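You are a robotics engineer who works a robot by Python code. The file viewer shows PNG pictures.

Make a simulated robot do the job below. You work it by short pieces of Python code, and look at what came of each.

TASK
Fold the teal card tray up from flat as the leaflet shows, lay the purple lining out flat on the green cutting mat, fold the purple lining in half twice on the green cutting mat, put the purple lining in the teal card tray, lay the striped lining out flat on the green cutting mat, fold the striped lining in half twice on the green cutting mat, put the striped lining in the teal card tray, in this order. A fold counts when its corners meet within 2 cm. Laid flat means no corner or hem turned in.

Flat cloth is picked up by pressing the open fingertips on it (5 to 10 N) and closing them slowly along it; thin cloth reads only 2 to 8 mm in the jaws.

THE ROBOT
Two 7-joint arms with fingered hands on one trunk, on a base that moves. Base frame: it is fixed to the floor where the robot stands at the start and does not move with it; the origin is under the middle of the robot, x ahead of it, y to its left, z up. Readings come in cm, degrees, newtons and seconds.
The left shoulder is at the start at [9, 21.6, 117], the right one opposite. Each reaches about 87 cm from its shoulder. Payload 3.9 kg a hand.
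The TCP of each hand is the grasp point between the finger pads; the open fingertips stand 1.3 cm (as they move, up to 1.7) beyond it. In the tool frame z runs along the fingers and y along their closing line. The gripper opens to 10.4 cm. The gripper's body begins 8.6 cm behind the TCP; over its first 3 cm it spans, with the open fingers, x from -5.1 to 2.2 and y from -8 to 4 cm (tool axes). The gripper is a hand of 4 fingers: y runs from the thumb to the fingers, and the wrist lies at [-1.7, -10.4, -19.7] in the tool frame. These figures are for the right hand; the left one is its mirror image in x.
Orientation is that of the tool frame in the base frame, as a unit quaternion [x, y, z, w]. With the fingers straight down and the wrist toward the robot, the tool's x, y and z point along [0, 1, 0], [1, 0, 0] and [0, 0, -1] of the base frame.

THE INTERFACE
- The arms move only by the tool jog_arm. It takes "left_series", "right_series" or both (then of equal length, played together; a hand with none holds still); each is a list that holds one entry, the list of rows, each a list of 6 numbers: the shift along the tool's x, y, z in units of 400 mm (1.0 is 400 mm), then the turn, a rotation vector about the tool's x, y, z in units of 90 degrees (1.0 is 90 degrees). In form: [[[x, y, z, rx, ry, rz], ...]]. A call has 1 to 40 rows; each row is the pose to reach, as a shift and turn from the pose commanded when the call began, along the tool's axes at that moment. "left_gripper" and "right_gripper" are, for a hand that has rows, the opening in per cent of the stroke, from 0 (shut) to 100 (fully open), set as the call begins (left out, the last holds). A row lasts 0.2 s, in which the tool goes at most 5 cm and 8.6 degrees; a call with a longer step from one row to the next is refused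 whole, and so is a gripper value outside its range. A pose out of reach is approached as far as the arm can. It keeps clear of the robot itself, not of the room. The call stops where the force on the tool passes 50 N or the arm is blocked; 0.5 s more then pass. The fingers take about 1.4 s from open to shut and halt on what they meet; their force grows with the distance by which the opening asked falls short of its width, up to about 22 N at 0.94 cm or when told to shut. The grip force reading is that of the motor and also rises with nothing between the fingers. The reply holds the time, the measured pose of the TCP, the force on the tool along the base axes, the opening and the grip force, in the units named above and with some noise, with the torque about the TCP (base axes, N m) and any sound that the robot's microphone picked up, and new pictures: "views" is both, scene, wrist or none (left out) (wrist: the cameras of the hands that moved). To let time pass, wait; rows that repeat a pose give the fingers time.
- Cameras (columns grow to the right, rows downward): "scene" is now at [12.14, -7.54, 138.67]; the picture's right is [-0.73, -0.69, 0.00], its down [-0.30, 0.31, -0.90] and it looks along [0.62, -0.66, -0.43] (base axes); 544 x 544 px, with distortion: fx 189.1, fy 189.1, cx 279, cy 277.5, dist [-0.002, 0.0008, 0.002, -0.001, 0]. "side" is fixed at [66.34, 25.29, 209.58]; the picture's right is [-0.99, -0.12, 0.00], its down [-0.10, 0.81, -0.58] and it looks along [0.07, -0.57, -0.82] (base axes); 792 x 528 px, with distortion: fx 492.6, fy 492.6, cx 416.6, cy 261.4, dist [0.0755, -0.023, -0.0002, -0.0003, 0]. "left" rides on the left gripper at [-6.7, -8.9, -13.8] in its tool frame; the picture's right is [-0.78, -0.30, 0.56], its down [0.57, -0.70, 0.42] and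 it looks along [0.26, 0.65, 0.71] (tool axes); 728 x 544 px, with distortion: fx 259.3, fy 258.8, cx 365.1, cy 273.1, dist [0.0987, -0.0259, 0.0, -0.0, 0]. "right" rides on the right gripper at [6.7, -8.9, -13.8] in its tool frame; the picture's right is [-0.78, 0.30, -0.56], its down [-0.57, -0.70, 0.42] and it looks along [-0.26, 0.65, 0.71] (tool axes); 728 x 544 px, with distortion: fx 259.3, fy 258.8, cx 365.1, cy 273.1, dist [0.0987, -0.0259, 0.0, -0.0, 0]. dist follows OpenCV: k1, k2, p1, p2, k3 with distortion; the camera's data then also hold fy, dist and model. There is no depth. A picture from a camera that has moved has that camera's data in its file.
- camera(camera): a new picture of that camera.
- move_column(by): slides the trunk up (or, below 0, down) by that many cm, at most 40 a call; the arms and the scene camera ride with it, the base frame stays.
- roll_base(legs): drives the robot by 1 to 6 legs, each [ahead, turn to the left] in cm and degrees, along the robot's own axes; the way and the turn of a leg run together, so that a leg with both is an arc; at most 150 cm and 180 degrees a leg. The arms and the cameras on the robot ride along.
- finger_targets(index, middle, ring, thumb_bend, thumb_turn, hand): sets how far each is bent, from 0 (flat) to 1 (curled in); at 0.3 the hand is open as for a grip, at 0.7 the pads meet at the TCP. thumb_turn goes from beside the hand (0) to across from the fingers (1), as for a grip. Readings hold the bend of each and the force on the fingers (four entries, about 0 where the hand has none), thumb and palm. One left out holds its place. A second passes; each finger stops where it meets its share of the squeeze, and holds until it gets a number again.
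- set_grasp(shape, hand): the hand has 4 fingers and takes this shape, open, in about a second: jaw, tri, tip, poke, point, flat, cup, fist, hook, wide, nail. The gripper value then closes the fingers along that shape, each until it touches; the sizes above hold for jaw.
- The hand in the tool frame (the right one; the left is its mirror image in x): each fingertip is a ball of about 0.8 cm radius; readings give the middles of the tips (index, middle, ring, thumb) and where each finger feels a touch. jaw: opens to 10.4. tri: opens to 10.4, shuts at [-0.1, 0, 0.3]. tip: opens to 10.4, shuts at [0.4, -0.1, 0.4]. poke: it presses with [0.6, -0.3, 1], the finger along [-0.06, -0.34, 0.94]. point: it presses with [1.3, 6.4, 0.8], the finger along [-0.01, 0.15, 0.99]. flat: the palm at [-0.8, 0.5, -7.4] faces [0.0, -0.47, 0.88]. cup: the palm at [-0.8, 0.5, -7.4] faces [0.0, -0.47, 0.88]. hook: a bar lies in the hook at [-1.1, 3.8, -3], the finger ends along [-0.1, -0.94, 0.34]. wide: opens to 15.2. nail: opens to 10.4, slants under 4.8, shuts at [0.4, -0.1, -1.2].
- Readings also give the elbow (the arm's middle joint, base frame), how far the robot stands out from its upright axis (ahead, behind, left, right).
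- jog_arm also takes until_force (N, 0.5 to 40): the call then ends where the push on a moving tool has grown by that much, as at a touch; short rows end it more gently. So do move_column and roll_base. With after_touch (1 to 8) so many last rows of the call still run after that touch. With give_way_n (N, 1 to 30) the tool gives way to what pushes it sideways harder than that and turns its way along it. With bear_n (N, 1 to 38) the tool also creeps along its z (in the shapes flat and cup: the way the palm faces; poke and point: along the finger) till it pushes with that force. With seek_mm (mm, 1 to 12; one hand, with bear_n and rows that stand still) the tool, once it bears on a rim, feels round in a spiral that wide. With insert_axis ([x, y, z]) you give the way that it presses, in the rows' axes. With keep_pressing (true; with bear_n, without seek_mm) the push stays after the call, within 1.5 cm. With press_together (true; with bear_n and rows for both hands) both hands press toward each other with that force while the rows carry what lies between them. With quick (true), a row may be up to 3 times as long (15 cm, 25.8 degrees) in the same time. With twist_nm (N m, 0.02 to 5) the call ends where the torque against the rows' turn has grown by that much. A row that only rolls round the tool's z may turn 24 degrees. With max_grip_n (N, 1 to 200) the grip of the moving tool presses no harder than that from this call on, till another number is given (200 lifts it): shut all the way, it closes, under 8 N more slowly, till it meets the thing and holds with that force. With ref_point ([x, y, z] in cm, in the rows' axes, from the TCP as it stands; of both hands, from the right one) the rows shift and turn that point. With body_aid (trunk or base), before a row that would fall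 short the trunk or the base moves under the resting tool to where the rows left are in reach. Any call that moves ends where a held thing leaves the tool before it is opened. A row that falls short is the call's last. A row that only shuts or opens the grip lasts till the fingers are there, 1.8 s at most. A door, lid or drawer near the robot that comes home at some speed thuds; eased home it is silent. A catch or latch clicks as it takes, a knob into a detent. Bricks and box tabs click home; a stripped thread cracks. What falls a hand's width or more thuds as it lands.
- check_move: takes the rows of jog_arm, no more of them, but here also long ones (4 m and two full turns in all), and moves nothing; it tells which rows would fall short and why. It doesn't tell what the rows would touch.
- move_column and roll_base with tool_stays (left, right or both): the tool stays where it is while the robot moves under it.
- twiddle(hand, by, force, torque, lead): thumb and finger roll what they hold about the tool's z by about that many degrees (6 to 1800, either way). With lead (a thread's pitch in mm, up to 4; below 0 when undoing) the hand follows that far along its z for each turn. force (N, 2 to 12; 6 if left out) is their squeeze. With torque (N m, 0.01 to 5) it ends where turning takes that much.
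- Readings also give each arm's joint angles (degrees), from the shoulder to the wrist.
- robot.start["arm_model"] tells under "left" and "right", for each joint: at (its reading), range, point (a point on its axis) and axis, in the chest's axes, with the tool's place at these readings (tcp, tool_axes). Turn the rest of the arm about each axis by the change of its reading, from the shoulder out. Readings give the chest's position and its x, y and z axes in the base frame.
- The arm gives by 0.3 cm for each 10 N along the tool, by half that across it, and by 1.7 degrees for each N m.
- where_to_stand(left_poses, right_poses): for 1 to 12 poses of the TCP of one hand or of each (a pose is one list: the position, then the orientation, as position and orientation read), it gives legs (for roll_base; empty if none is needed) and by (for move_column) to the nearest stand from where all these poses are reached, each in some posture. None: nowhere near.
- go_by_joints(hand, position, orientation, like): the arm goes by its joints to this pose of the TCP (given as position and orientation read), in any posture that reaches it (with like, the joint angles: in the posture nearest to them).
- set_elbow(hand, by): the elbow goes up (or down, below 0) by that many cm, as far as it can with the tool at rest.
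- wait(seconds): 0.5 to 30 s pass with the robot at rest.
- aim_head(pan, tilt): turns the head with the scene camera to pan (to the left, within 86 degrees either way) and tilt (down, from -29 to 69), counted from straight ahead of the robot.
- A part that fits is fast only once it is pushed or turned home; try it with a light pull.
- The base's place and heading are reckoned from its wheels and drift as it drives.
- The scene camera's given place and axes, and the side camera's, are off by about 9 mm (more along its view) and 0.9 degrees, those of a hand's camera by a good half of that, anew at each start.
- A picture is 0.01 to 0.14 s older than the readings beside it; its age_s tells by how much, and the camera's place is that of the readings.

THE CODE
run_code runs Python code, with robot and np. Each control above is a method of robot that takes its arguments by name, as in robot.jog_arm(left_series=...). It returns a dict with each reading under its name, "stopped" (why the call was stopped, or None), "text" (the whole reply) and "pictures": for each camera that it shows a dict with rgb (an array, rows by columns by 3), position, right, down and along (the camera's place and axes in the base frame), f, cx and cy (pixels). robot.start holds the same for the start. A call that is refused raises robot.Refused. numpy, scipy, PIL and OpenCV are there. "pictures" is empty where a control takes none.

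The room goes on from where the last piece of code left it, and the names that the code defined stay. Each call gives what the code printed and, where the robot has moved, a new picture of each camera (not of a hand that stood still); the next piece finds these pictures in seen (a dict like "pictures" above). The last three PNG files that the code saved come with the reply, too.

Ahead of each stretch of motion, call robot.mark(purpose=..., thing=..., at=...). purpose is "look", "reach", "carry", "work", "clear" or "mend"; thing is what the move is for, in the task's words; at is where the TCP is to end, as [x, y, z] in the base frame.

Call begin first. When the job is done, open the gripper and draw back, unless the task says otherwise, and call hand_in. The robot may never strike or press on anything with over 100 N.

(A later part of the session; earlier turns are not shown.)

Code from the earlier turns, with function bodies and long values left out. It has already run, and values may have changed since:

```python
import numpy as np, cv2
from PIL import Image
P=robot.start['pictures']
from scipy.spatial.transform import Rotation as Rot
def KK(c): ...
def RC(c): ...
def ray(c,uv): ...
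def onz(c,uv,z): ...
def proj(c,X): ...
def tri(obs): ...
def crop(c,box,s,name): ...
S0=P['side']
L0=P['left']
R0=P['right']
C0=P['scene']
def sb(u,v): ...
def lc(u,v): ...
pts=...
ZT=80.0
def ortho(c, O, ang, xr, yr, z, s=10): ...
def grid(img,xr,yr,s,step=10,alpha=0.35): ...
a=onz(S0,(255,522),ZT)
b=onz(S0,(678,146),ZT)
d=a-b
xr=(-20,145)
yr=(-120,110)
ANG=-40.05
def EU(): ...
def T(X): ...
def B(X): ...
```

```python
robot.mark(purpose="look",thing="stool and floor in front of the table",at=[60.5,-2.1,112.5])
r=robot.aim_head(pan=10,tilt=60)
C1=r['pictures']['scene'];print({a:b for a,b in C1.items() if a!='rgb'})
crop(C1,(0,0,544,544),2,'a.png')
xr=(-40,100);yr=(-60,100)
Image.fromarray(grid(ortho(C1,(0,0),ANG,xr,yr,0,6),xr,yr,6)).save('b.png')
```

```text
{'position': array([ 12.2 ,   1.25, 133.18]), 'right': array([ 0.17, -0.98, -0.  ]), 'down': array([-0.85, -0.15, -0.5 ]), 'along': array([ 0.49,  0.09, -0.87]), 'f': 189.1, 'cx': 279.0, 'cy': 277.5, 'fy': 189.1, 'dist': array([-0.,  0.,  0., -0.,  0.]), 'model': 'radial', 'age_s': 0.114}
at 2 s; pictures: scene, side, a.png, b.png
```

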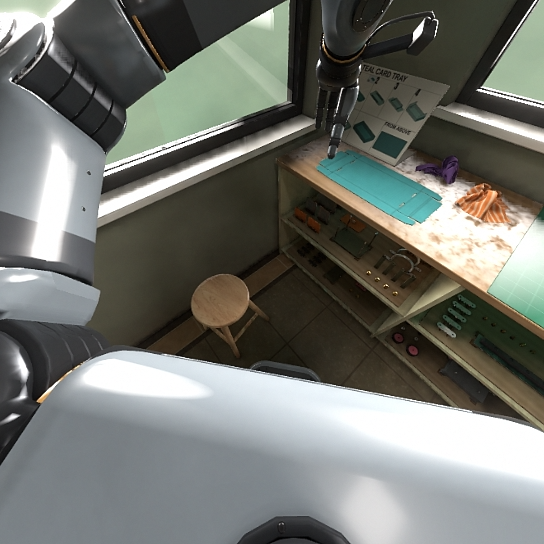

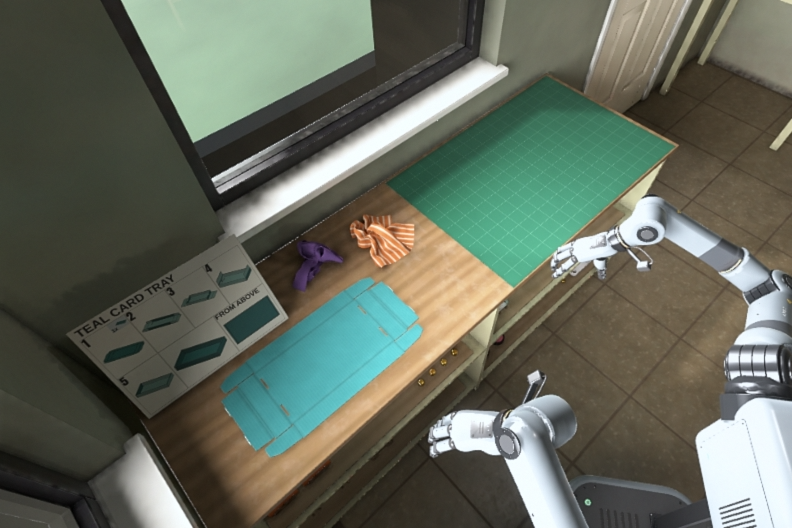

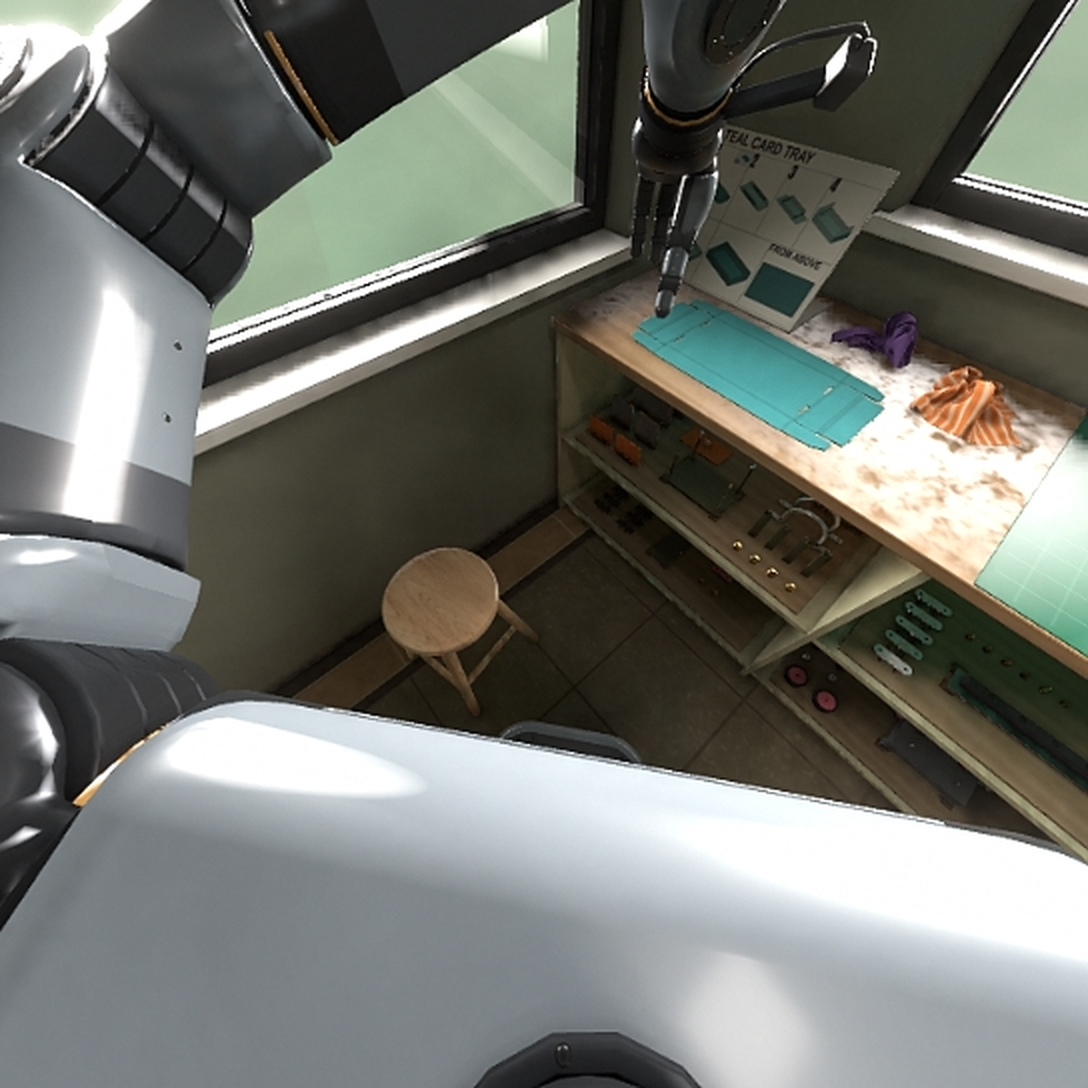

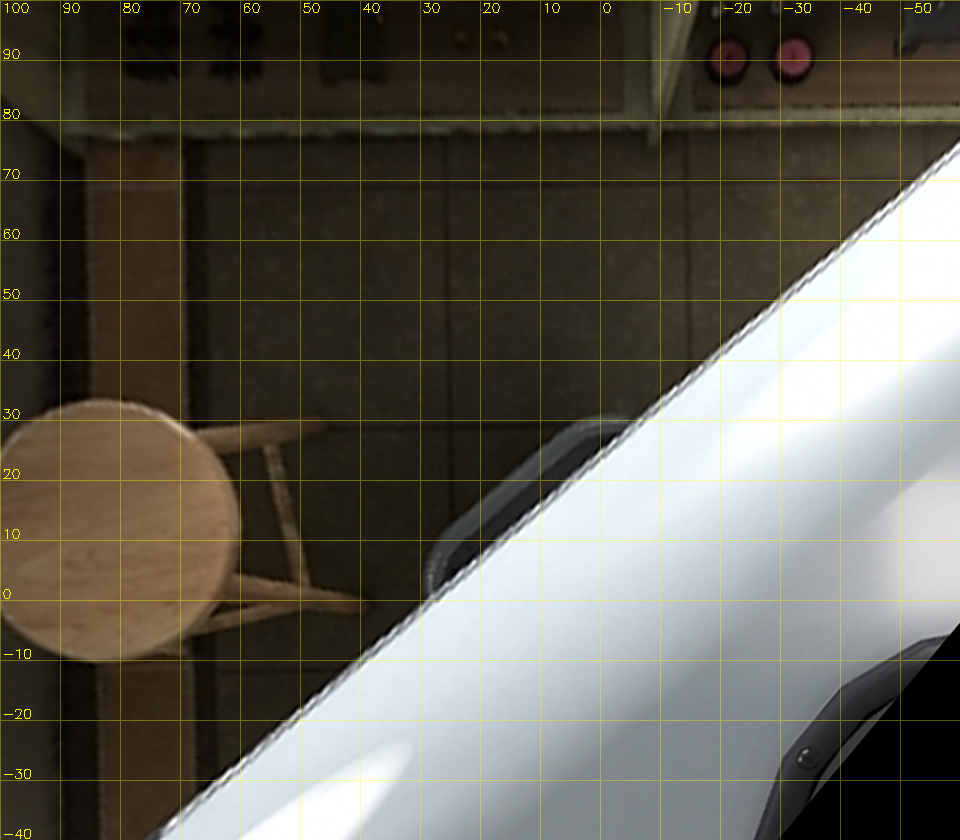

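```python
robot.mark(purpose="reach",thing="teal card tray",at=B([99.5,36.8,112.5]).tolist())
r=robot.roll_base(legs=[[12,-20],[34.5,0]])
print(r['text'])
```

```text
time_s: 5.1
left_position: [99.91, -36.88, 112.55]
left_orientation: [0.821, 0.571, 0.0, 0.001]
left_contact_force: [-0.5, -0.4, 0.0]
left_wrist_torque: [0.04, 0.02, -0.03]
left_opening: 10.37
left_grip_force: 0.1
left_shape: jaw
left_bend: [0.3, 0.3, 0.3, 0.3, 0.98]
left_finger forces: [0.1, 0.0, 0.1, 0.0, 0.1, 0.1]
left_fingertips: [[-1.23, 5.9, 0.29], [1.11, 5.98, 0.43], [3.46, 6.09, 0.07], [0.02, -6.06, 0.11]]
left_joint angles: [98.7, 43.2, -63.9, 79.9, -108.7, 86.3, -123.1]
left_elbow: [87.87, 1.71, 125.18]
right_position: [57.76, -74.14, 99.54]
right_orientation: [0.82, 0.573, 0.0, 0.0]
right_contact_force: [-0.2, -0.2, 0.8]
right_wrist_torque: [0.02, -0.03, -0.04]
right_opening: 10.38
right_grip_force: 0.0
right_shape: jaw
right_bend: [0.3, 0.3, 0.3, 0.3, 0.98]
right_finger forces: [0.1, 0.0, 0.1, 0.1, 0.0, 0.0]
right_fingertips: [[1.15, 5.89, 0.34], [-1.03, 6.04, 0.42], [-3.53, 6.02, -0.05], [0.03, -6.02, 0.09]]
right_joint angles: [-44.7, 57.8, 60.6, 111.2, -91.8, 75.2, 162.5]
right_elbow: [20.84, -54.96, 106.82]
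trunk travel left (down, up): [-60.0, 34.0]
robot x, y, heading: [44.14, -13.66, -20.4]
stands out: [68.2, 24.2, 36.9, 63.8]
chest position: [43.76, -13.91, 114.77]
chest axes: [[0.9383, -0.3458, 0.0015], [0.3458, 0.9383, 0.0002], [-0.0014, 0.0003, 1.0]]
head pan, tilt: [10.0, 60.1]
at 5 s; pictures: scene, right, left, side
```

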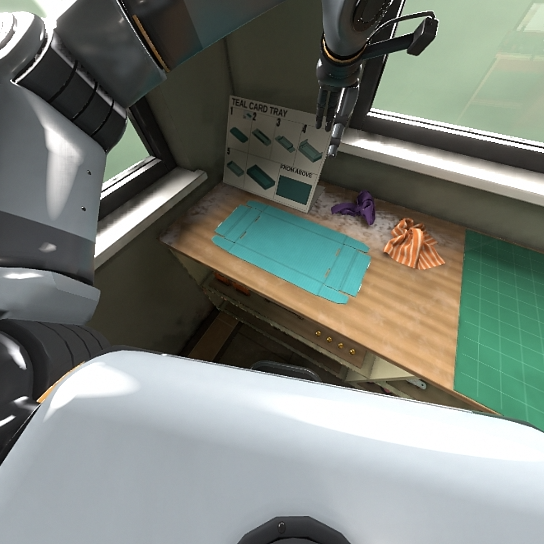

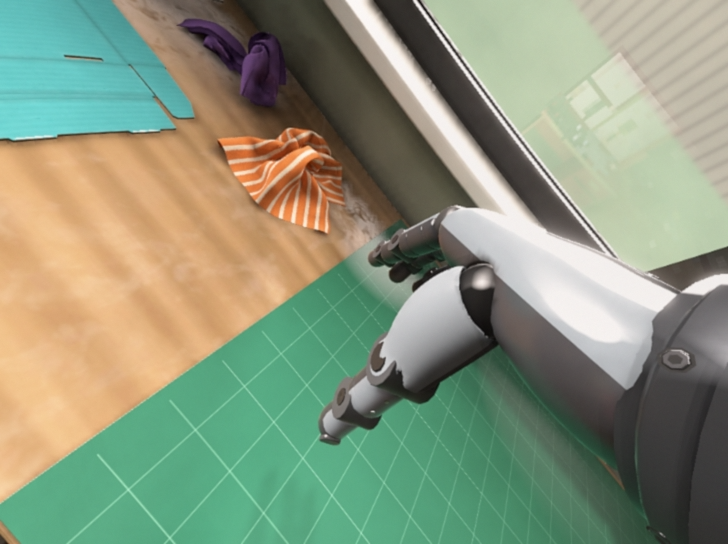

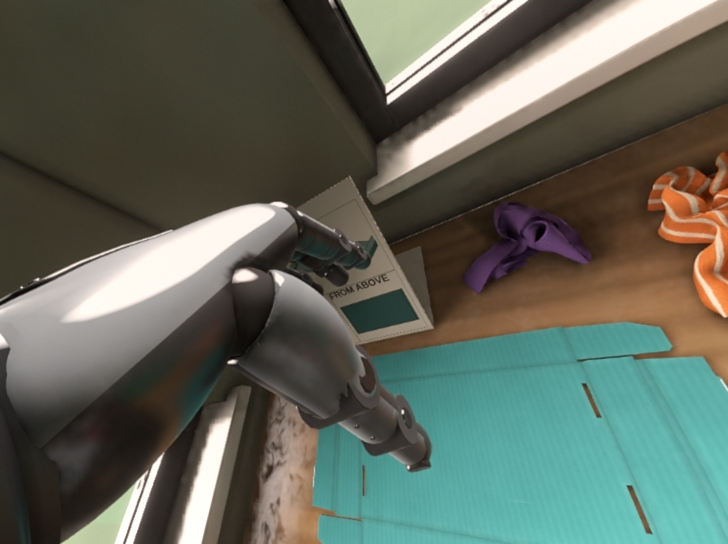

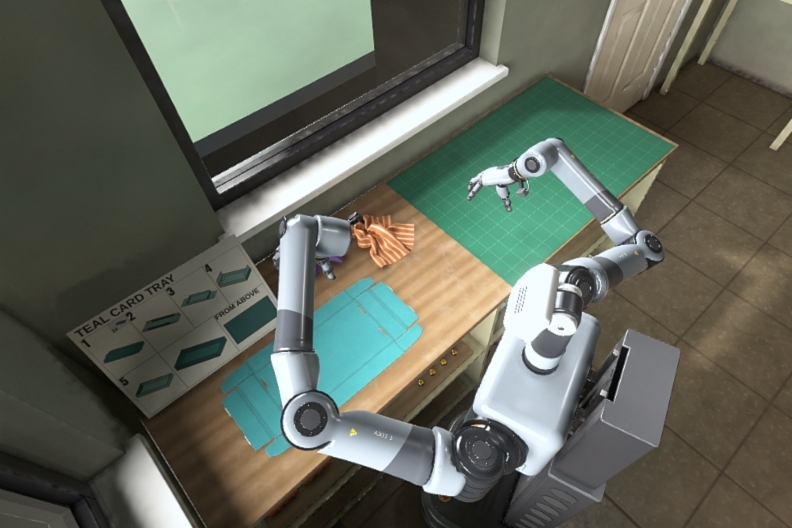

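```python
last=r
PIC={}
def keep(tag):
    PIC[tag]={k:dict(v) for k,v in seen.items()}
keep('p1')
xr=(72,135);yr=(-15,75)
ims=[grid(ortho(seen[k],(0,0),ANG,xr,yr,80.1,9),xr,yr,9,5,0.2) for k in ('left','right','scene')]+[grid(ortho(S0,(0,0),ANG,xr,yr,80.1,9),xr,yr,9,5,0.2)]
Image.fromarray(np.vstack([np.hstack(ims[:2]),np.hstack(ims[2:])])).save('a.png')
crop(seen['right'],(0,0,240,160),6,'b.png')
import inspect
print([m for m in dir(robot) if not m.startswith('_')])
```

```text
['Refused', 'start']
at 5 s; pictures: a.png, b.png
```

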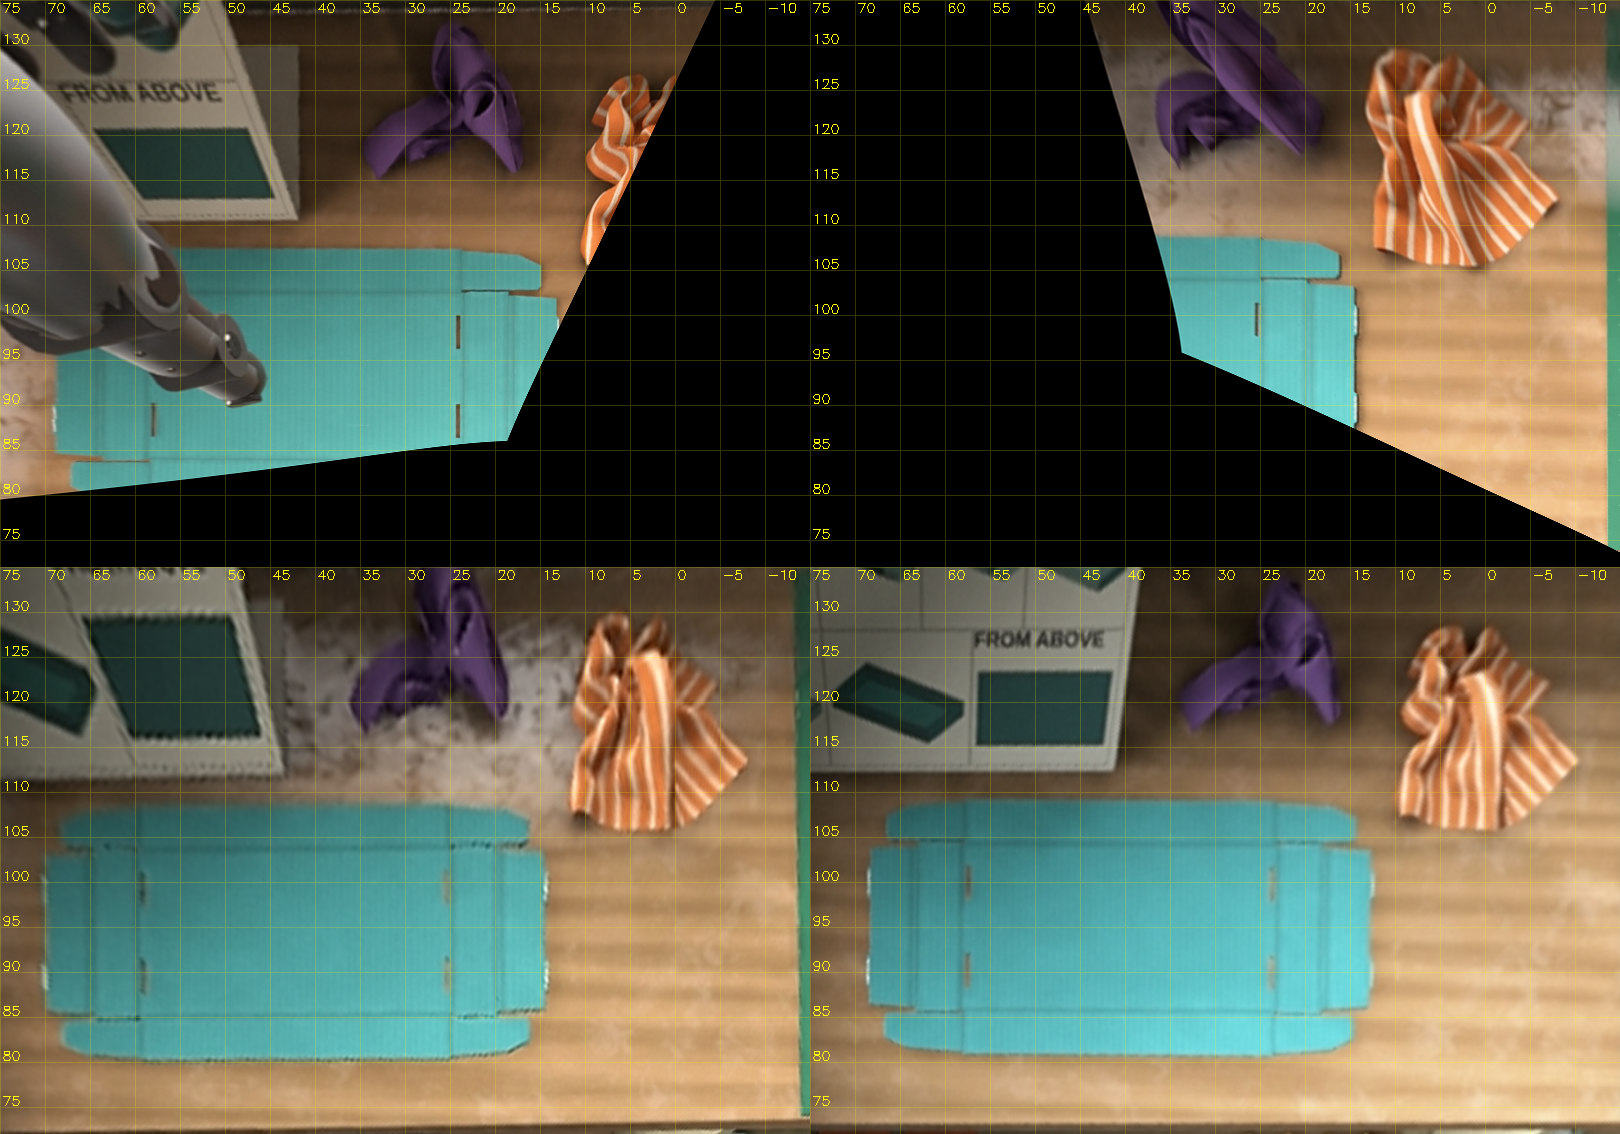

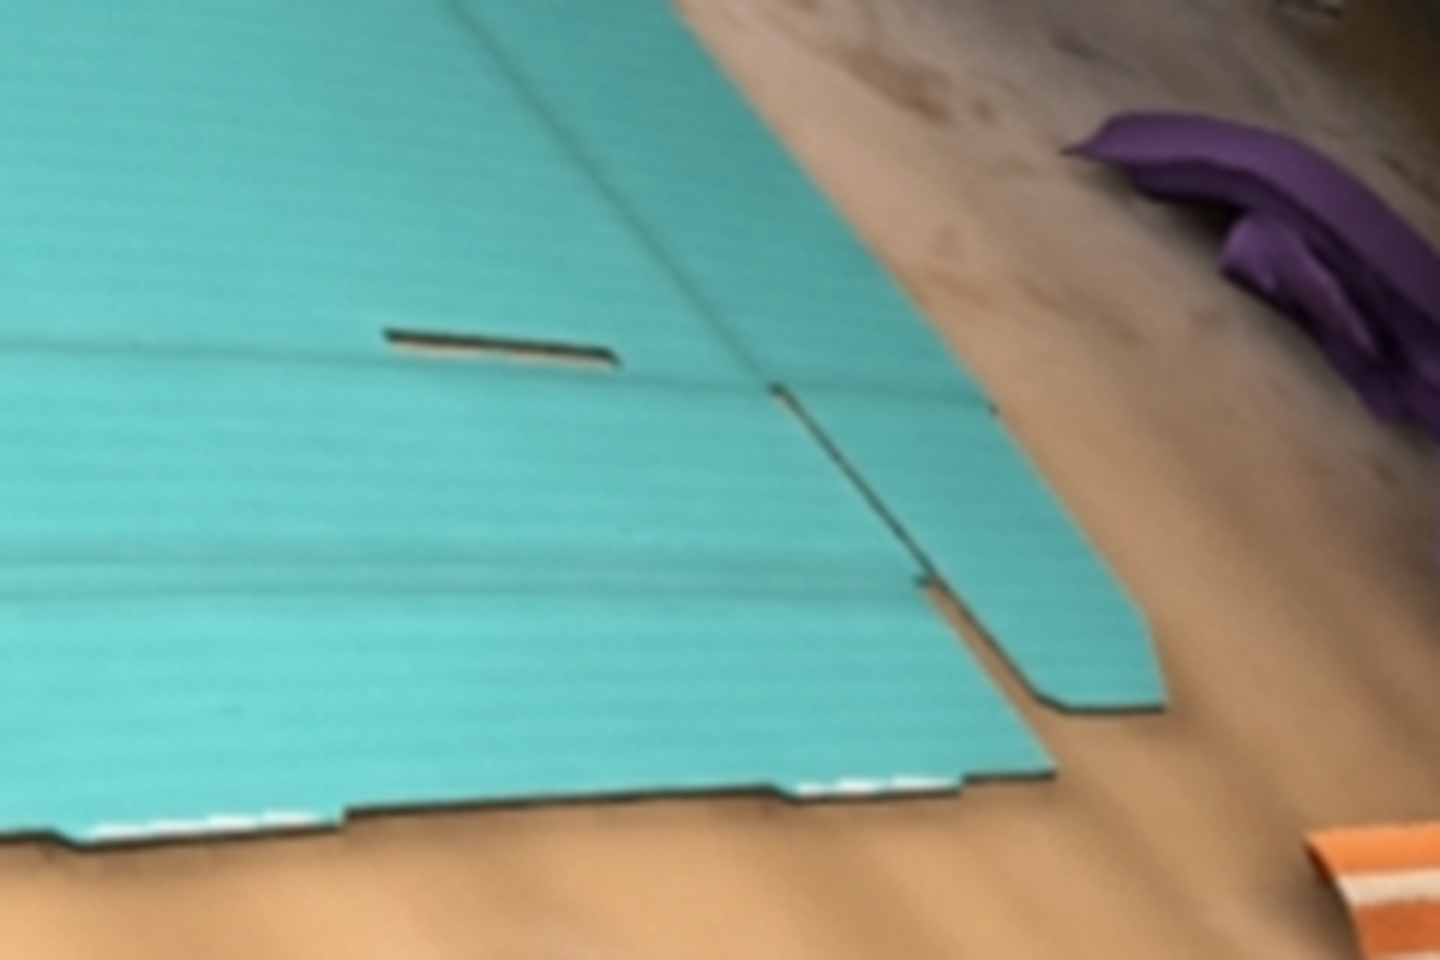

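```python
from scipy.spatial.transform import Slerp
R00=np.array([[0,1,0],[1,0,0],[0,0,-1.]]).T
def ori(yaw=0,pitch=0,roll=0):
    # table frame. pitch>0: fingers side (+y) up, tool z leans toward +y; roll about tool y
    return Rot.from_euler('z',yaw,degrees=True).as_matrix()@R00@Rot.from_euler('x',-pitch,degrees=True).as_matrix()@Rot.from_euler('y',roll,degrees=True).as_matrix()
def meas(h,r=None):
    r=r or last
    return T(r[h+'_position']), EU()@Rot.from_quat(r[h+'_orientation']).as_matrix()
def tips(h,r=None):
    r=r or last;p,R=meas(h,r);return p+np.array(r[h+'_fingertips'])@R.T
def force(h,r=None):
    r=r or last;return T(r[h+'_contact_force'])
CMD={h:meas(h) for h in ('left','right')}
LOG=[]
def ypr(R):
    M=R00.T@Rot.from_euler('z',0).as_matrix()@R
    # R=Rz(yaw) R00 Rx(-p) Ry(r) -> R00^T R = Rz(-yaw) Rx(-p) Ry(r)
    e=Rot.from_matrix(M).as_euler('ZXY',degrees=True);return np.array([-e[0],-e[1],e[2]])
def show(hs=('left','right'),r=None):
    r=r or last
    print('t',r['time_s'],'stopped',r['stopped'],[l for l in r['text'].split('\n') if not l.startswith(('left_','right_','time_s','trunk t','robot x','stands out','chest','head pan'))])
    for h in hs:
        p,R=meas(h,r)
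        print(' ',h,'p',p,'ypr',ypr(R).round(1),'F',force(h,r).round(1),'open',r[h+'_opening'],'grip',r[h+'_grip_force'],'ff',r[h+'_finger forces'],'elb',T(r[h+'_elbow']).round(0),'q',np.round(r[h+'_joint angles']).astype(int))
def path(start,way,vmax=4.0,wmax=7.5,n=None,ease=True,smooth=0):
    # start,way: (p,R). returns poses per row along the polyline
    W=[start]+list(way);ps=np.array([w[0] for w in W],float);Rs=Rot.from_matrix(np.array([w[1] for w in W]))
    seg=[max(np.linalg.norm(ps[i+1]-ps[i])/vmax,np.degrees((Rs[i].inv()*Rs[i+1]).magnitude())/wmax,1e-3) for i in range(len(W)-1)]
    s=np.r_[0,np.cumsum(seg)];L=s[-1]
    if n is None: n=max(1,int(np.ceil(L-1e-6))+(2 if ease and L>2 else 0))
    if ease and n>3:
        w=np.ones(n);w[0]=w[-1]=0.35;w[1]=w[-2]=0.75
        t=np.cumsum(w)/w.sum()*L
    else: t=np.arange(1,n+1)/n*L
    t=np.clip(t,0,L)
    P=np.array([np.interp(t,s,ps[:,k]) for k in range(3)]).T
    for _ in range(smooth):
        Q=np.vstack([ps[0],P]);P[:-1]=(Q[:-2]+2*Q[1:-1]+Q[2:])/4
    RR=Slerp(s,Rs)(t).as_matrix()
    return list(zip(P,RR))
def rows(h,poses):
    p0,R0_=CMD[h]
    return [[[float(x) for x in np.r_[R0_.T@(p-p0)/40,np.degrees(Rot.from_matrix(R0_.T@R).as_rotvec())/90]] for p,R in poses]]
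def play(left=None,right=None,lg=None,rg=None,check=False,quiet=False,**kw):
    global last
    a={}
    n=max(len(left or []),len(right or []))
    for h,ps,g in (('left',left,lg),('right',right,rg)):
        if ps:
            ps=list(ps)+[ps[-1]]*(n-len(ps));a[h+'_series']=rows(h,ps)
            if g is not None and not check: a[h+'_gripper']=g
    if check:
        c=robot.check_move(**a);print(c['text']);return c
    r=robot.jog_arm(**a,**kw);last=r;LOG.append(r['text'])
    for h,ps in (('left',left),('right',right)):
        if ps:
            p,R=meas(h)
            if r['stopped'] or 'bear_n' in kw or 'give_way_n' in kw or np.linalg.norm(p-ps[-1][0])>0.8:
                F=R.T@force(h);d=R@(F*np.array([.015,.015,.03]))
                CMD[h]=(p-d,R)
            else: CMD[h]=ps[-1]
    if not quiet: show([h for h,ps in (('left',left),('right',right)) if ps])
    return r
def go(left=None,right=None,vmax=4.0,wmax=7.5,smooth=2,ease=True,**kw):
    d={h:w for h,w in (('left',left),('right',right)) if w}
    n=max(len(path(CMD[h],w,vmax,wmax,ease=ease)) for h,w in d.items())
    return play(**{h:path(CMD[h],w,vmax,wmax,n=n,smooth=smooth,ease=ease) for h,w in d.items()},**kw)
def V(*a): return np.array(a,float)
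def mark(purpose,thing,at): robot.mark(purpose=purpose,thing=thing,at=[float(x) for x in B(at)])
def do(f,**kw):
    global last
    r=getattr(robot,f)(**kw);last=r;LOG.append(r['text']);return r
show()
wl=[(V(94.3,50,84),ori(-70))];wr=[(V(84,20,92),ori(8,4)),(V(81.5,33,84),ori(0,8))]
go(left=wl,right=wr,check=True)
```

```text
t 5.1 stopped None []
  left p [100.21  36.06 112.55] ypr [19.7  0.1 -0.1] F [-0.1 -0.6  0. ] open 10.37 grip 0.1 ff [0.1, 0.0, 0.1, 0.0, 0.1, 0.1] elb [ 66.  58. 125.] q [  99   43  -64   80 -109   86 -123]
  right p [ 91.92 -19.59  99.54] ypr [19.9 -0.   0. ] F [-0.  -0.3  0.8] open 10.38 grip 0.0 ff [0.1, 0.0, 0.1, 0.1, 0.0, 0.0] elb [ 51. -29. 107.] q [-45  58  61 111 -92  75 162]
left hand would fall short: row 8, 9, 10, 11, 12, 13, 14, 15, 16, 17 (row 8: joint 7 at its end (1 is at the shoulder); short by 0.7 cm and 2.0 degrees; another posture of the arm reaches the last pose; with body_aid the robot looks for a place from which the rows are in reach)
right hand would fall short: row 6, 7, 8, 9, 10, 11, 12, 13, 14, 15, 16, 17 (row 6: joint 4, 7 at its end (1 is at the shoulder); short by 0.9 cm and 0.0 degrees; another posture of the arm reaches the last pose; with body_aid the robot looks for a place from which the rows are in reach)
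left fingertips at the last pose, as now bent (base frame): [[101.3, -27.5, 83.7], [103.4, -28.4, 83.6], [105.7, -29.2, 84.0], [106.5, -16.7, 83.9]]
right fingertips at the last pose, as now bent (base frame): [[89.1, -30.2, 84.4], [87.7, -32.0, 84.4], [86.1, -33.8, 84.8], [79.3, -23.5, 83.0]]
at 5 s; pictures: scene, side
```

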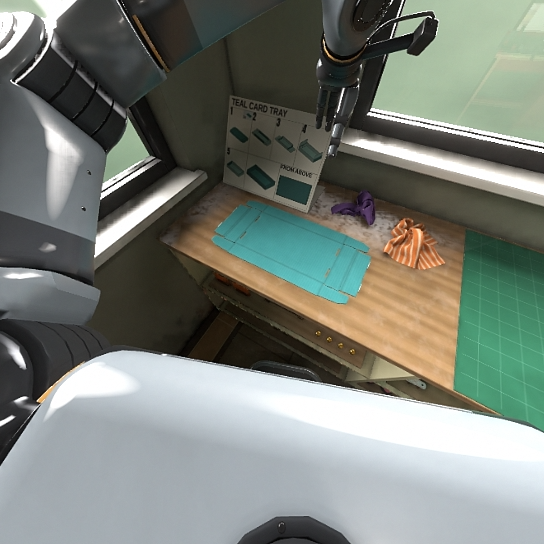

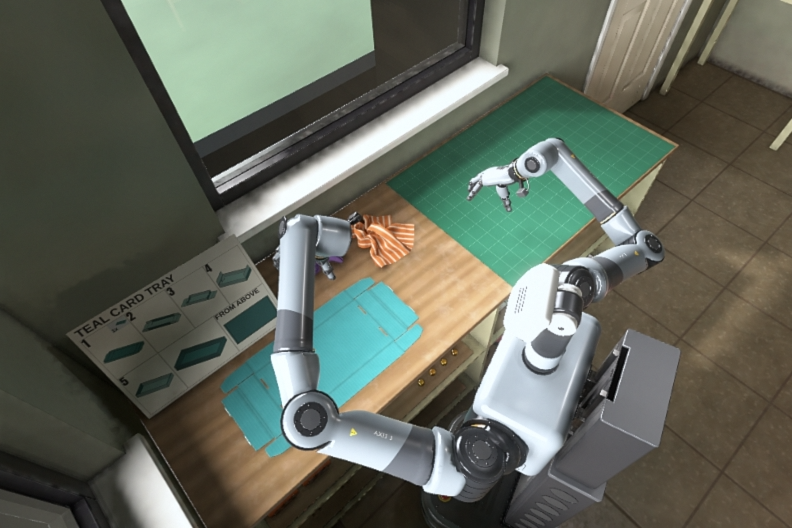

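```python
from scipy.optimize import least_squares
AM=robot.start['arm_model']
def rotm(a,t):
    K=np.array([[0,-a[2],a[1]],[a[2],0,-a[0]],[-a[1],a[0],0]]);return np.eye(3)+np.sin(t)*K+(1-np.cos(t))*K@K
MD={}
for h in AM:
    m=AM[h];ax=np.array(m['axis']);ax/=np.linalg.norm(ax,axis=1)[:,None]
    MD[h]=dict(at=np.array(m['at']),ax=ax,pt=np.array(m['point']),tcp=np.array(m['tcp']),R=np.array(m['tool_axes']).T,rng=np.array(m['range']))
def chest(r=None):
    r=r or last;return T(r['chest position']),EU()@np.array(r['chest axes']).T
def fk(h,q,ch=None):
    m=MD[h];c,Rc=ch or chest();R=Rc.copy();t=c.copy();pts=[];axs=[]
    for i in range(7):
        pts.append(R@m['pt'][i]+t);axs.append(R@m['ax'][i])
        Ri=rotm(m['ax'][i],np.radians(q[i]-m['at'][i]));t=t+R@(m['pt'][i]-Ri@m['pt'][i]);R=R@Ri
    return R@m['tcp']+t,R@m['R'],np.array(pts),np.array(axs)
def ik(h,p,R,q0,ch=None,it=60,cen=0.0,lim=True):
    m=MD[h];q=np.array(q0,float);mid=m['rng'].mean(1);half=(m['rng'][:,1]-m['rng'][:,0])/2
    for k in range(it):
        P,Rr,pts,axs=fk(h,q,ch)
        e=np.r_[p-P,20*Rot.from_matrix(R@Rr.T).as_rotvec()]
        J=np.vstack([np.cross(axs,P-pts).T,20*axs.T])
        Ji=J.T@np.linalg.inv(J@J.T+0.5*np.eye(6))
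        dq=Ji@e
        if cen and k<it-8:
            x=(q-mid)/half;dq+=(np.eye(7)-Ji@J)@(-cen*x**5)
        s=np.abs(dq).max()
        if s>0.3:dq*=0.3/s
        q=q+np.degrees(dq)
        if lim:q=np.clip(q,m['rng'][:,0]+1,m['rng'][:,1]-1)
        if np.linalg.norm(e)<0.02 and not cen:break
    P,Rr,pts,axs=fk(h,q,ch)
    return q,np.linalg.norm(np.r_[p-P,20*Rot.from_matrix(R@Rr.T).as_rotvec()]),pts
for h in ('left','right'):
    P,R,pts,_=fk(h,last[h+'_joint angles']);print(h,P,ypr(R),pts)
def flip(q):
    q=np.array(q,float);q[4]-=180*np.sign(q[4]);q[5]*=-1;q[6]-=180*np.sign(q[6]);return q
tests={'left':[(V(94,50,81),-70,0),(V(94,50,81),-30,0),(V(94,50,81),0,0),(V(94,66,81),-90,8),(V(94,66,81),90,-8),(V(103,60,83),-45,0),(V(85,60,83),-45,0),(V(94,35,83),-90,0)],
'right':[(V(82,33,81),0,8),(V(107,31,81),0,-8),(V(94,15,81),90,8),(V(94,15,81),90,40),(V(94,30,81),70,0),(V(85,20,83),45,0),(V(103,20,83),90,0),(V(120,22,82),20,10)]}
for h,L in tests.items():
    for p,y,pi in L:
        for nm,q0 in (('same',last[h+'_joint angles']),('flip',flip(last[h+'_joint angles']))):
            q,e,pts=ik(h,p,ori(y,pi),q0,cen=0.3)
            print(h,p,y,pi,nm,q.round(0),'err %.1f'%e,'elbow',pts[3].round(0))
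```

```text
left [100.12  36.05 112.6 ] [19.76  0.03  0.02] [[ 43.8   34.34 114.79]
 [ 43.59  40.9  117.05]
 [ 49.73  46.61 119.32]
 [ 65.86  57.67 125.29]
 [ 75.57  53.16 128.96]
 [ 89.72  34.08 132.25]
 [ 92.84  35.2  127.86]]
right [ 91.9  -19.62  99.58] [19.84  0.09  0.06] [[ 54.22   5.45 114.79]
 [ 55.16  -1.41 115.35]
 [ 53.1   -9.36 112.54]
 [ 51.02 -28.86 106.73]
 [ 61.55 -31.45 109.94]
 [ 82.63 -24.78 119.22]
 [ 85.75 -23.65 114.84]]
left [94. 50. 81.] -70 0 same [  54.   33.  -40.   42.  -86.   77. -171.] err 33.8 elbow [ 63.  59. 103.]
left [94. 50. 81.] -70 0 flip [ 49.  48. -49.  85.  97. -68. -56.] err 0.0 elbow [ 57.  64. 104.]
left [94. 50. 81.] -30 0 same [  50.   57.  -59.   81.  -89.   44. -171.] err 12.6 elbow [ 54.  67. 107.]
left [94. 50. 81.] -30 0 flip [ 50.  61. -64. 105.  69. -42.   5.] err 0.0 elbow [ 53.  67. 108.]
left [94. 50. 81.] 0 0 same [  82.   62.  -99.   93. -113.   32. -135.] err 0.0 elbow [ 58.  66. 119.]
left [94. 50. 81.] 0 0 flip [ 48.  60. -68. 110.  38. -51.  54.] err 0.0 elbow [ 53.  67. 107.]
left [94. 66. 81.] -90 8 same [  74.   22. -146.    3.   59.  114. -171.] err 53.3 elbow [ 68.  54. 106.]
left [94. 66. 81.] -90 8 flip [  62.   34.  -30.   30.   93. -103. -107.] err 2.5 elbow [ 64.  59. 107.]
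left [94. 66. 81.] 90 -8 same [  81.   53.  -96.   65. -106.   74.  -75.] err 0.0 elbow [ 62.  64. 117.]
left [94. 66. 81.] 90 -8 flip [ 65.  54. -79.  86.  56. -85. 121.] err 0.0 elbow [ 59.  65. 111.]
left [103.  60.  83.] -45 0 same [  75.   33. -111.   19.   -9.   63. -171.] err 34.8 elbow [ 66.  58. 110.]
left [103.  60.  83.] -45 0 flip [ 58.  38. -43.  55.  90. -66. -51.] err 0.0 elbow [ 63.  61. 106.]
left [85. 60. 83.] -45 0 same [  27.   55.  -22.   77.  -88.   70. -171.] err 24.9 elbow [ 47.  66. 101.]
left [85. 60. 83.] -45 0 flip [ 34.  75. -44. 107.  99. -51. -38.] err 0.0 elbow [ 44.  70. 110.]
left [94. 35. 83.] -90 0 same [  61.   20.  -48.   43.  -86.   81. -171.] err 34.1 elbow [ 67.  53. 104.]
left [94. 35. 83.] -90 0 flip [ 59.  35. -57.  86.  98. -72. -58.] err 0.0 elbow [ 63.  59. 105.]
right [82. 33. 81.] 0 8 same [ -65.  -22.  -56.  143. -163.   56.  171.] err 34.7 elbow [ 32.   8. 100.]
right [82. 33. 81.] 0 8 flip [ -5.  -4. -55. 110. -48. -92.  62.] err 0.0 elbow [55.  3. 86.]
right [107.  31.  81.] 0 -8 same [  27.   -2.    1.   93. -163.   83.  171.] err 19.0 elbow [71.  7. 90.]
right [107.  31.  81.] 0 -8 flip [ 58.  37. -68.  87.  39. -78.  84.] err 0.0 elbow [ 85.  -2. 104.]
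right [94. 15. 81.] 90 8 same [ 15.  70. -34.  99. -71.  49. 114.] err 0.0 elbow [ 73. -23. 104.]
right [94. 15. 81.] 90 8 flip [  7.  61. -19. 120.  87. -58. -40.] err 0.0 elbow [ 70. -22. 100.]
right [94. 15. 81.] 90 40 same [ -3.  46. -14.  87. -52.  61.  80.] err 0.0 elbow [ 65. -20.  94.]
right [94. 15. 81.] 90 40 flip [ -6.  31.   6. 107. 104. -72. -72.] err 0.0 elbow [ 62. -15.  90.]
right [94. 30. 81.] 70 0 same [  18.   23.  -15.   99. -136.   76.  154.] err 0.0 elbow [72. -6. 90.]
right [94. 30. 81.] 70 0 flip [ 33.  49. -51. 116.  48. -57.  14.] err 0.0 elbow [ 79. -13.  99.]
right [85. 20. 83.] 45 0 same [ -14.    7.   -2.  135. -159.   87.  162.] err 0.0 elbow [54. -6. 86.]
right [85. 20. 83.] 45 0 flip [ -2.  46. -36. 143.  16. -75.  32.] err 0.0 elbow [ 64. -19.  93.]
right [103.  20.  83.] 90 0 same [ 45.  61. -53.  78. -73.  56. 120.] err 0.0 elbow [ 81. -15. 107.]
right [103.  20.  83.] 90 0 flip [ 36.  57. -38. 100.  87. -63. -35.] err 0.0 elbow [ 80. -15. 103.]
right [120.  22.  82.] 20 10 same [  34.   13.   10.   70. -163.   58.  171.] err 2.3 elbow [77.  1. 93.]
right [120.  22.  82.] 20 10 flip [ 41.  39. -44.  77.  24. -50.  46.] err 0.0 elbow [ 81.  -7. 100.]
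at 5 s; pictures: none, as the robot has not moved
```

```python
def sim_joint(h,q1,n=9):
    q0=np.array(last[h+'_joint angles'])
    for t in np.linspace(0,1,n):
        P,R,pts,_=fk(h,q0+(q1-q0)*t);print('  ',P.round(0),'cam',(P+R@V(-6.7 if h=='left' else 6.7,-8.9,-13.8)).round(0),'elbow',pts[3].round(0),'wrist',pts[6].round(0))
qL,e,_=ik('left',V(93,50,92),ori(-65),[52,48,-52,88,95,-66,-50],cen=0.2);print(qL,e);sim_joint('left',qL)
qR,e,_=ik('right',V(84,22,93),ori(15,8),[35,40,-70,125,10,-75,70],cen=0.2);print(qR,e);sim_joint('right',qR)
for p,y,pi in [(V(82,33,81),0,8),(V(82,33,81),0,30),(V(82,30,81),20,8),(V(89,33,84),0,8)]:
    q,e,pts=ik('right',p,ori(y,pi),qR,cen=0.1);print(q.round(0),e,pts[3])
```

```text
[ 53.57  56.62 -43.84  96.72 100.72 -71.94 -42.22] 5.902934581846052e-14
   [100.  36. 113.] cam [ 94.  27. 126.] elbow [ 66.  58. 125.] wrist [ 93.  35. 128.]
   [ 98.  25. 115.] cam [ 92.  27. 132.] elbow [ 65.  59. 123.] wrist [ 92.  34. 128.]
   [ 97.  20. 126.] cam [ 94.  32. 138.] elbow [ 65.  61. 121.] wrist [ 91.  35. 130.]
   [101.  25. 136.] cam [ 97.  42. 139.] elbow [ 64.  62. 118.] wrist [ 92.  39. 132.]
   [107.  37. 139.] cam [100.  52. 133.] elbow [ 62.  63. 116.] wrist [ 95.  45. 132.]
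   [113.  49. 131.] cam [100.  58. 123.] elbow [ 61.  64. 114.] wrist [ 97.  51. 128.]
   [113.  56. 116.] cam [ 96.  59. 113.] elbow [ 59.  65. 112.] wrist [ 97.  56. 121.]
   [106.  56. 100.] cam [ 89.  57. 107.] elbow [ 57.  66. 110.] wrist [ 95.  58. 113.]
   [93. 50. 92.] cam [ 83.  55. 106.] elbow [ 56.  67. 109.] wrist [ 92.  57. 107.]
[  -3.42    4.7   -43.72  142.81  -31.26 -101.79   31.58] 3.947908736480685e-14
   [ 92. -20. 100.] cam [ 81. -16. 113.] elbow [ 51. -29. 107.] wrist [ 86. -24. 115.]
   [ 97. -12.  99.] cam [ 82. -13. 108.] elbow [ 51. -27. 103.] wrist [ 87. -19. 110.]
   [100.  -5. 101.] cam [ 83.  -8. 104.] elbow [ 51. -25.  99.] wrist [ 88. -14. 107.]
   [102.  -1. 103.] cam [ 85.  -2. 102.] elbow [ 52. -22.  95.] wrist [ 88.  -9. 105.]
   [104.   1. 105.] cam [ 86.   4. 102.] elbow [ 53. -18.  92.] wrist [ 88.  -4. 104.]
   [103.   4. 102.] cam [ 87.  10. 103.] elbow [ 54. -14.  89.] wrist [ 87.   1. 103.]
   [100.   9.  98.] cam [ 85.  16. 103.] elbow [ 55. -10.  87.] wrist [ 84.   7. 103.]
   [94. 16. 94.] cam [ 80.  22. 104.] elbow [56. -6. 86.] wrist [ 81.  13. 105.]
   [84. 22. 93.] cam [ 72.  26. 105.] elbow [57. -1. 86.] wrist [ 76.  18. 107.]
[ -5.  -4. -55. 110. -48. -92.  62.] 3.2989509972637444e-14 [54.53  2.92 86.08]
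[-10.   2. -60. 104. -72. -80.  78.] 2.891020302540464e-14 [52.88 -0.64 85.95]
[ -9.   8. -52. 124. -35. -81.  46.] 2.32222452447272e-14 [54.51 -3.75 85.91]
[  8.  -3. -46. 108. -38. -94.  58.] 7.16463825564018e-14 [60.85  4.5  86.55]
at 5 s; pictures: none, as the robot has not moved
```

```python
def scan(h,p,R,sg=-1,ch=None,N=40,seed=0):
    rs=np.random.RandomState(seed);out=[];m=MD[h]
    for i in range(N):
        q0=V(rs.uniform(0,100),rs.uniform(10,80),rs.uniform(-120,0),rs.uniform(60,130),rs.uniform(-60,120),sg*70,rs.uniform(-90,90))
        q,e,pts=ik(h,p,R,q0,ch,it=40)
        if e<0.1 and np.sign(q[5])==sg: out.append((pts[3][2],q,pts[3],min(np.min(q-m['rng'][:,0]),np.min(m['rng'][:,1]-q))))
    out.sort(key=lambda a:a[0]);return out
for p,y,pi in [(V(84,22,93),15,8),(V(82,33,81),0,8),(V(82,30,81),20,8)]:
    print(p,y)
    for o in scan('right',p,ori(y,pi))[::4]: print('  ',o[1].round(0),o[2].round(0),round(o[3]))
```

```text
[84. 22. 93.] 15
   [  -4.    4.  -44.  143.  -32. -101.   30.] [57. -1. 86.] 1
   [-10.  -7. -43. 141. -39. -96.  21.] [52.  3. 86.] 3
[82. 33. 81.] 0
   [  0.   0. -57. 111. -43. -96.  66.] [57.  2. 86.] 19
   [ -2.  -2. -56. 110. -46. -94.  64.] [56.  2. 86.] 21
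   [ -5.  -4. -55. 110. -48. -92.  62.] [54.  3. 86.] 19
   [   9.    8.  -62.  113.  -33. -102.   75.] [63. -0. 86.] 13
   [-13. -12. -52. 108. -56. -84.  56.] [50.  5. 87.] 11
   [  19.   15.  -67.  115.  -23. -107.   85.] [69. -1. 88.] 8
   [  27.   21.  -73.  117.  -14. -110.   94.] [73. -2. 90.] 5
   [  37.   25.  -79.  119.   -4. -111.  104.] [77. -2. 94.] 4
   [  42.   28.  -83.  120.    2. -111.  109.] [79. -2. 96.] 4
   [  57.   31.  -93.  123.   16. -109.  124.] [ 84.  -0. 102.] 6
[82. 30. 81.] 20
   [ -8.   9. -53. 124. -34. -81.  47.] [55. -4. 86.] 20
   [ -5.  12. -54. 124. -32. -83.  50.] [57. -5. 86.] 20
   [-15.   1. -50. 123. -39. -76.  38.] [50. -1. 86.] 21
   [  3.  21. -59. 126. -26. -87.  59.] [62. -7. 87.] 18
   [-21.  -6. -49. 122. -43. -72.  32.] [47.  2. 87.] 17
   [ 12.  29. -64. 128. -19. -90.  70.] [68. -9. 89.] 16
   [ 18.  33. -68. 129. -15. -92.  76.] [ 71. -10.  91.] 15
   [ 28.  39. -75. 130.  -9. -93.  86.] [ 75. -10.  94.] 14
   [ 35.  42. -81. 131.  -5. -93.  92.] [ 78. -10.  97.] 13
   [ 43.  45. -87. 132.  -1. -92. 100.] [ 81.  -9. 100.] 12
at 5 s; pictures: none, as the robot has not moved
```

```python
c0,Rc0=chest()
tests={'left':[(V(94,50,81),-65,0),(V(94,67,81),-90,8),(V(94,67,81),90,-8),(V(103,62,83),-45,0),(V(83,50,81),0,8)],
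'right':[(V(82,33,81),0,8),(V(82,33,81),0,30),(V(107,31,81),0,-8),(V(94,15,81),90,8),(V(94,30,81),70,0),(V(85,20,83),45,0),(V(103,20,83),90,0)]}
for dz in (8,15):
    ch=(c0+V(0,0,dz),Rc0);print('dz',dz)
    for h,L in tests.items():
        for p,y,pi in L:
            o=scan(h,p,ori(y,pi),ch=ch,N=14)
            if not o: print(h,p,y,pi,'none');continue
            o=[a for a in o if a[2][2]>95] or o
            b=max(o,key=lambda a:a[3]);print(h,p,y,pi,b[1].round(0),b[2].round(0),round(b[3]))
```

```text
dz 8
left [94. 50. 81.] -65 0 [ 51.  46. -61.  78. 101. -55. -59.] [ 58.  63. 112.] 60
left [94. 67. 81.] -90 8 none
left [94. 67. 81.] 90 -8 [ 47.  41. -61.  72.  37. -85. 112.] [ 58.  62. 109.] 30
left [103.  62.  83.] -45 0 none
left [83. 50. 81.] 0 8 [ 44.  73. -93. 117. -10. -35.  96.] [ 46.  69. 117.] 27
right [82. 33. 81.] 0 8 [ 22.  21. -76. 106. -18. -99.  99.] [71. -3. 97.] 16
right [82. 33. 81.] 0 30 [ 19.  17. -83.  95. -44. -99. 105.] [68. -3. 96.] 16
right [107.  31.  81.] 0 -8 [ 52.  31. -70.  77.  33. -70.  84.] [ 83.  -1. 109.] 45
right [94. 15. 81.] 90 8 [ -0.  29.  -7. 109.  66. -76. -55.] [ 64. -13.  97.] 35
right [94. 30. 81.] 70 0 [ 14.  22. -33. 105.  33. -65. -10.] [69. -6. 97.] 39
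right [85. 20. 83.] 45 0 [-19.  14. -29. 130.   3. -71.   2.] [51. -9. 95.] 14
right [103.  20.  83.] 90 0 [ 29.  46. -35.  92.  78. -63. -43.] [ 78. -13. 106.] 52
dz 15
left [94. 50. 81.] -65 0 [ 48.  38. -62.  65. 101. -52. -68.] [ 59.  60. 116.] 61
left [94. 67. 81.] -90 8 none
left [94. 67. 81.] 90 -8 [ 44.  32. -60.  57.  31. -76. 111.] [ 59.  58. 113.] 39
left [103.  62.  83.] -45 0 none
left [83. 50. 81.] 0 8 [ 37.  65. -91. 103. -20. -31. 102.] [ 47.  68. 119.] 41
right [82. 33. 81.] 0 8 [  4.  10. -64.  91. -37. -82.  90.] [ 61.  -2. 101.] 33
right [82. 33. 81.] 0 30 [  3.   9. -70.  79. -62. -82. 106.] [ 60.  -2. 101.] 32
right [107.  31.  81.] 0 -8 [ 48.  23. -70.  63.  27. -62.  83.] [ 81.   2. 113.] 46
right [94. 15. 81.] 90 8 [  0.  30. -13.  99.  68. -67. -62.] [ 64. -13. 104.] 45
right [94. 30. 81.] 70 0 [ 16.  26. -42.  95.  35. -52.  -8.] [ 70.  -7. 105.] 49
right [85. 20. 83.] 45 0 [-23.   4. -25. 119.   1. -60.  -9.] [ 48.  -5. 102.] 25
right [103.  20.  83.] 90 0 [ 38.  50. -55.  82.  90. -46. -49.] [ 80. -12. 116.] 62
at 5 s; pictures: none, as the robot has not moved
```

```python
mark("reach","teal card tray",V(93,50,91))
do('move_column',by=8)
def gj(h,p,R,like):
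    r=do('go_by_joints',hand=h,position=[float(x) for x in B(p)],orientation=[float(x) for x in Rot.from_matrix(EU().T@R).as_quat()],like=[float(x) for x in like])
    CMD[h]=(p,R);show([h]);return r
qL,e,_=ik('left',V(93,50,91),ori(-65),[52,48,-58,88,100,-60,-50]);print(qL,e)
gj('left',V(93,50,91),ori(-65),qL)
mark("reach","teal card tray",V(83,28,88))
qR,e,_=ik('right',V(83,28,88),ori(8,8),[22,25,-72,115,-15,-95,85]);print(qR,e)
gj('right',V(83,28,88),ori(8,8),qR)
r=do('set_grasp',shape='nail',hand='right');print(r['text'])
```

```text
[ 52.38  55.55 -55.11  92.9  100.76 -60.87 -48.51] 2.3053919156862623e-05
t 11.8 stopped None []
  left p [92.99 49.91 90.97] ypr [-65.1  -0.2  -0. ] F [ 0.1  0.5 -0.2] open 10.38 grip 0.0 ff [0.0, 0.1, 0.0, 0.0, 0.0, 0.0] elb [ 56.  66. 115.] q [ 51  55 -53  93 100 -62 -48]
[ 18.11  32.77 -69.4  126.48 -17.53 -98.45  85.5 ] 3.3174097913874954e-06
t 16.0 stopped None []
  right p [82.96 28.01 88.03] ypr [ 8.   8.  -0.2] F [ 0.4  0.5 -0.4] open 10.39 grip 0.0 ff [0.1, 0.0, 0.0, 0.0, 0.1, 0.0] elb [70. -9. 98.] q [ 16  30 -68 126 -20 -98  82]
time_s: 16.9
left_position: [103.32, -21.66, 91.0]
left_orientation: [0.991, -0.132, 0.0, -0.002]
left_contact_force: [-0.5, 1.0, -0.1]
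left_wrist_torque: [0.0, -0.04, 0.0]
left_opening: 10.38
left_grip_force: 0.1
left_shape: jaw
left_bend: [0.3, 0.3, 0.3, 0.3, 0.98]
left_finger forces: [0.1, 0.1, 0.0, 0.0, 0.1, 0.0]
left_fingertips: [[-1.23, 5.9, 0.29], [1.11, 5.98, 0.43], [3.46, 6.09, 0.07], [0.02, -6.06, 0.11]]
left_joint angles: [51.3, 54.8, -53.1, 92.8, 99.6, -62.5, -48.2]
left_elbow: [85.02, 14.87, 115.02]
right_position: [81.56, -31.96, 88.04]
right_orientation: [0.873, 0.483, 0.032, 0.061]
right_contact_force: [0.1, -0.7, 0.3]
right_wrist_torque: [0.0, -0.02, 0.0]
right_opening: 9.81
right_grip_force: 0.0
right_shape: nail
right_bend: [0.32, 0.92, 0.93, 0.3, 0.98]
right_finger forces: [0.1, 0.0, 0.1, 0.1, 0.1, 0.0]
right_fingertips: [[1.22, 5.8, 0.31], [-1.14, -0.27, -4.44], [-2.93, -0.67, -5.0], [0.03, -6.02, 0.09]]
right_joint angles: [15.7, 30.4, -67.5, 125.8, -19.7, -98.4, 82.4]
right_elbow: [47.57, -51.73, 97.82]
trunk travel left (down, up): [-68.0, 26.0]
robot x, y, heading: [44.13, -13.65, -20.4]
stands out: [64.2, 24.2, 48.7, 40.9]
chest position: [43.95, -13.88, 122.71]
chest axes: [[0.9383, -0.3459, -0.0001], [0.3459, 0.9383, 0.0], [0.0001, 0.0, 1.0]]
head pan, tilt: [10.0, 60.1]
at 17 s; pictures: scene, right, left, side
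```

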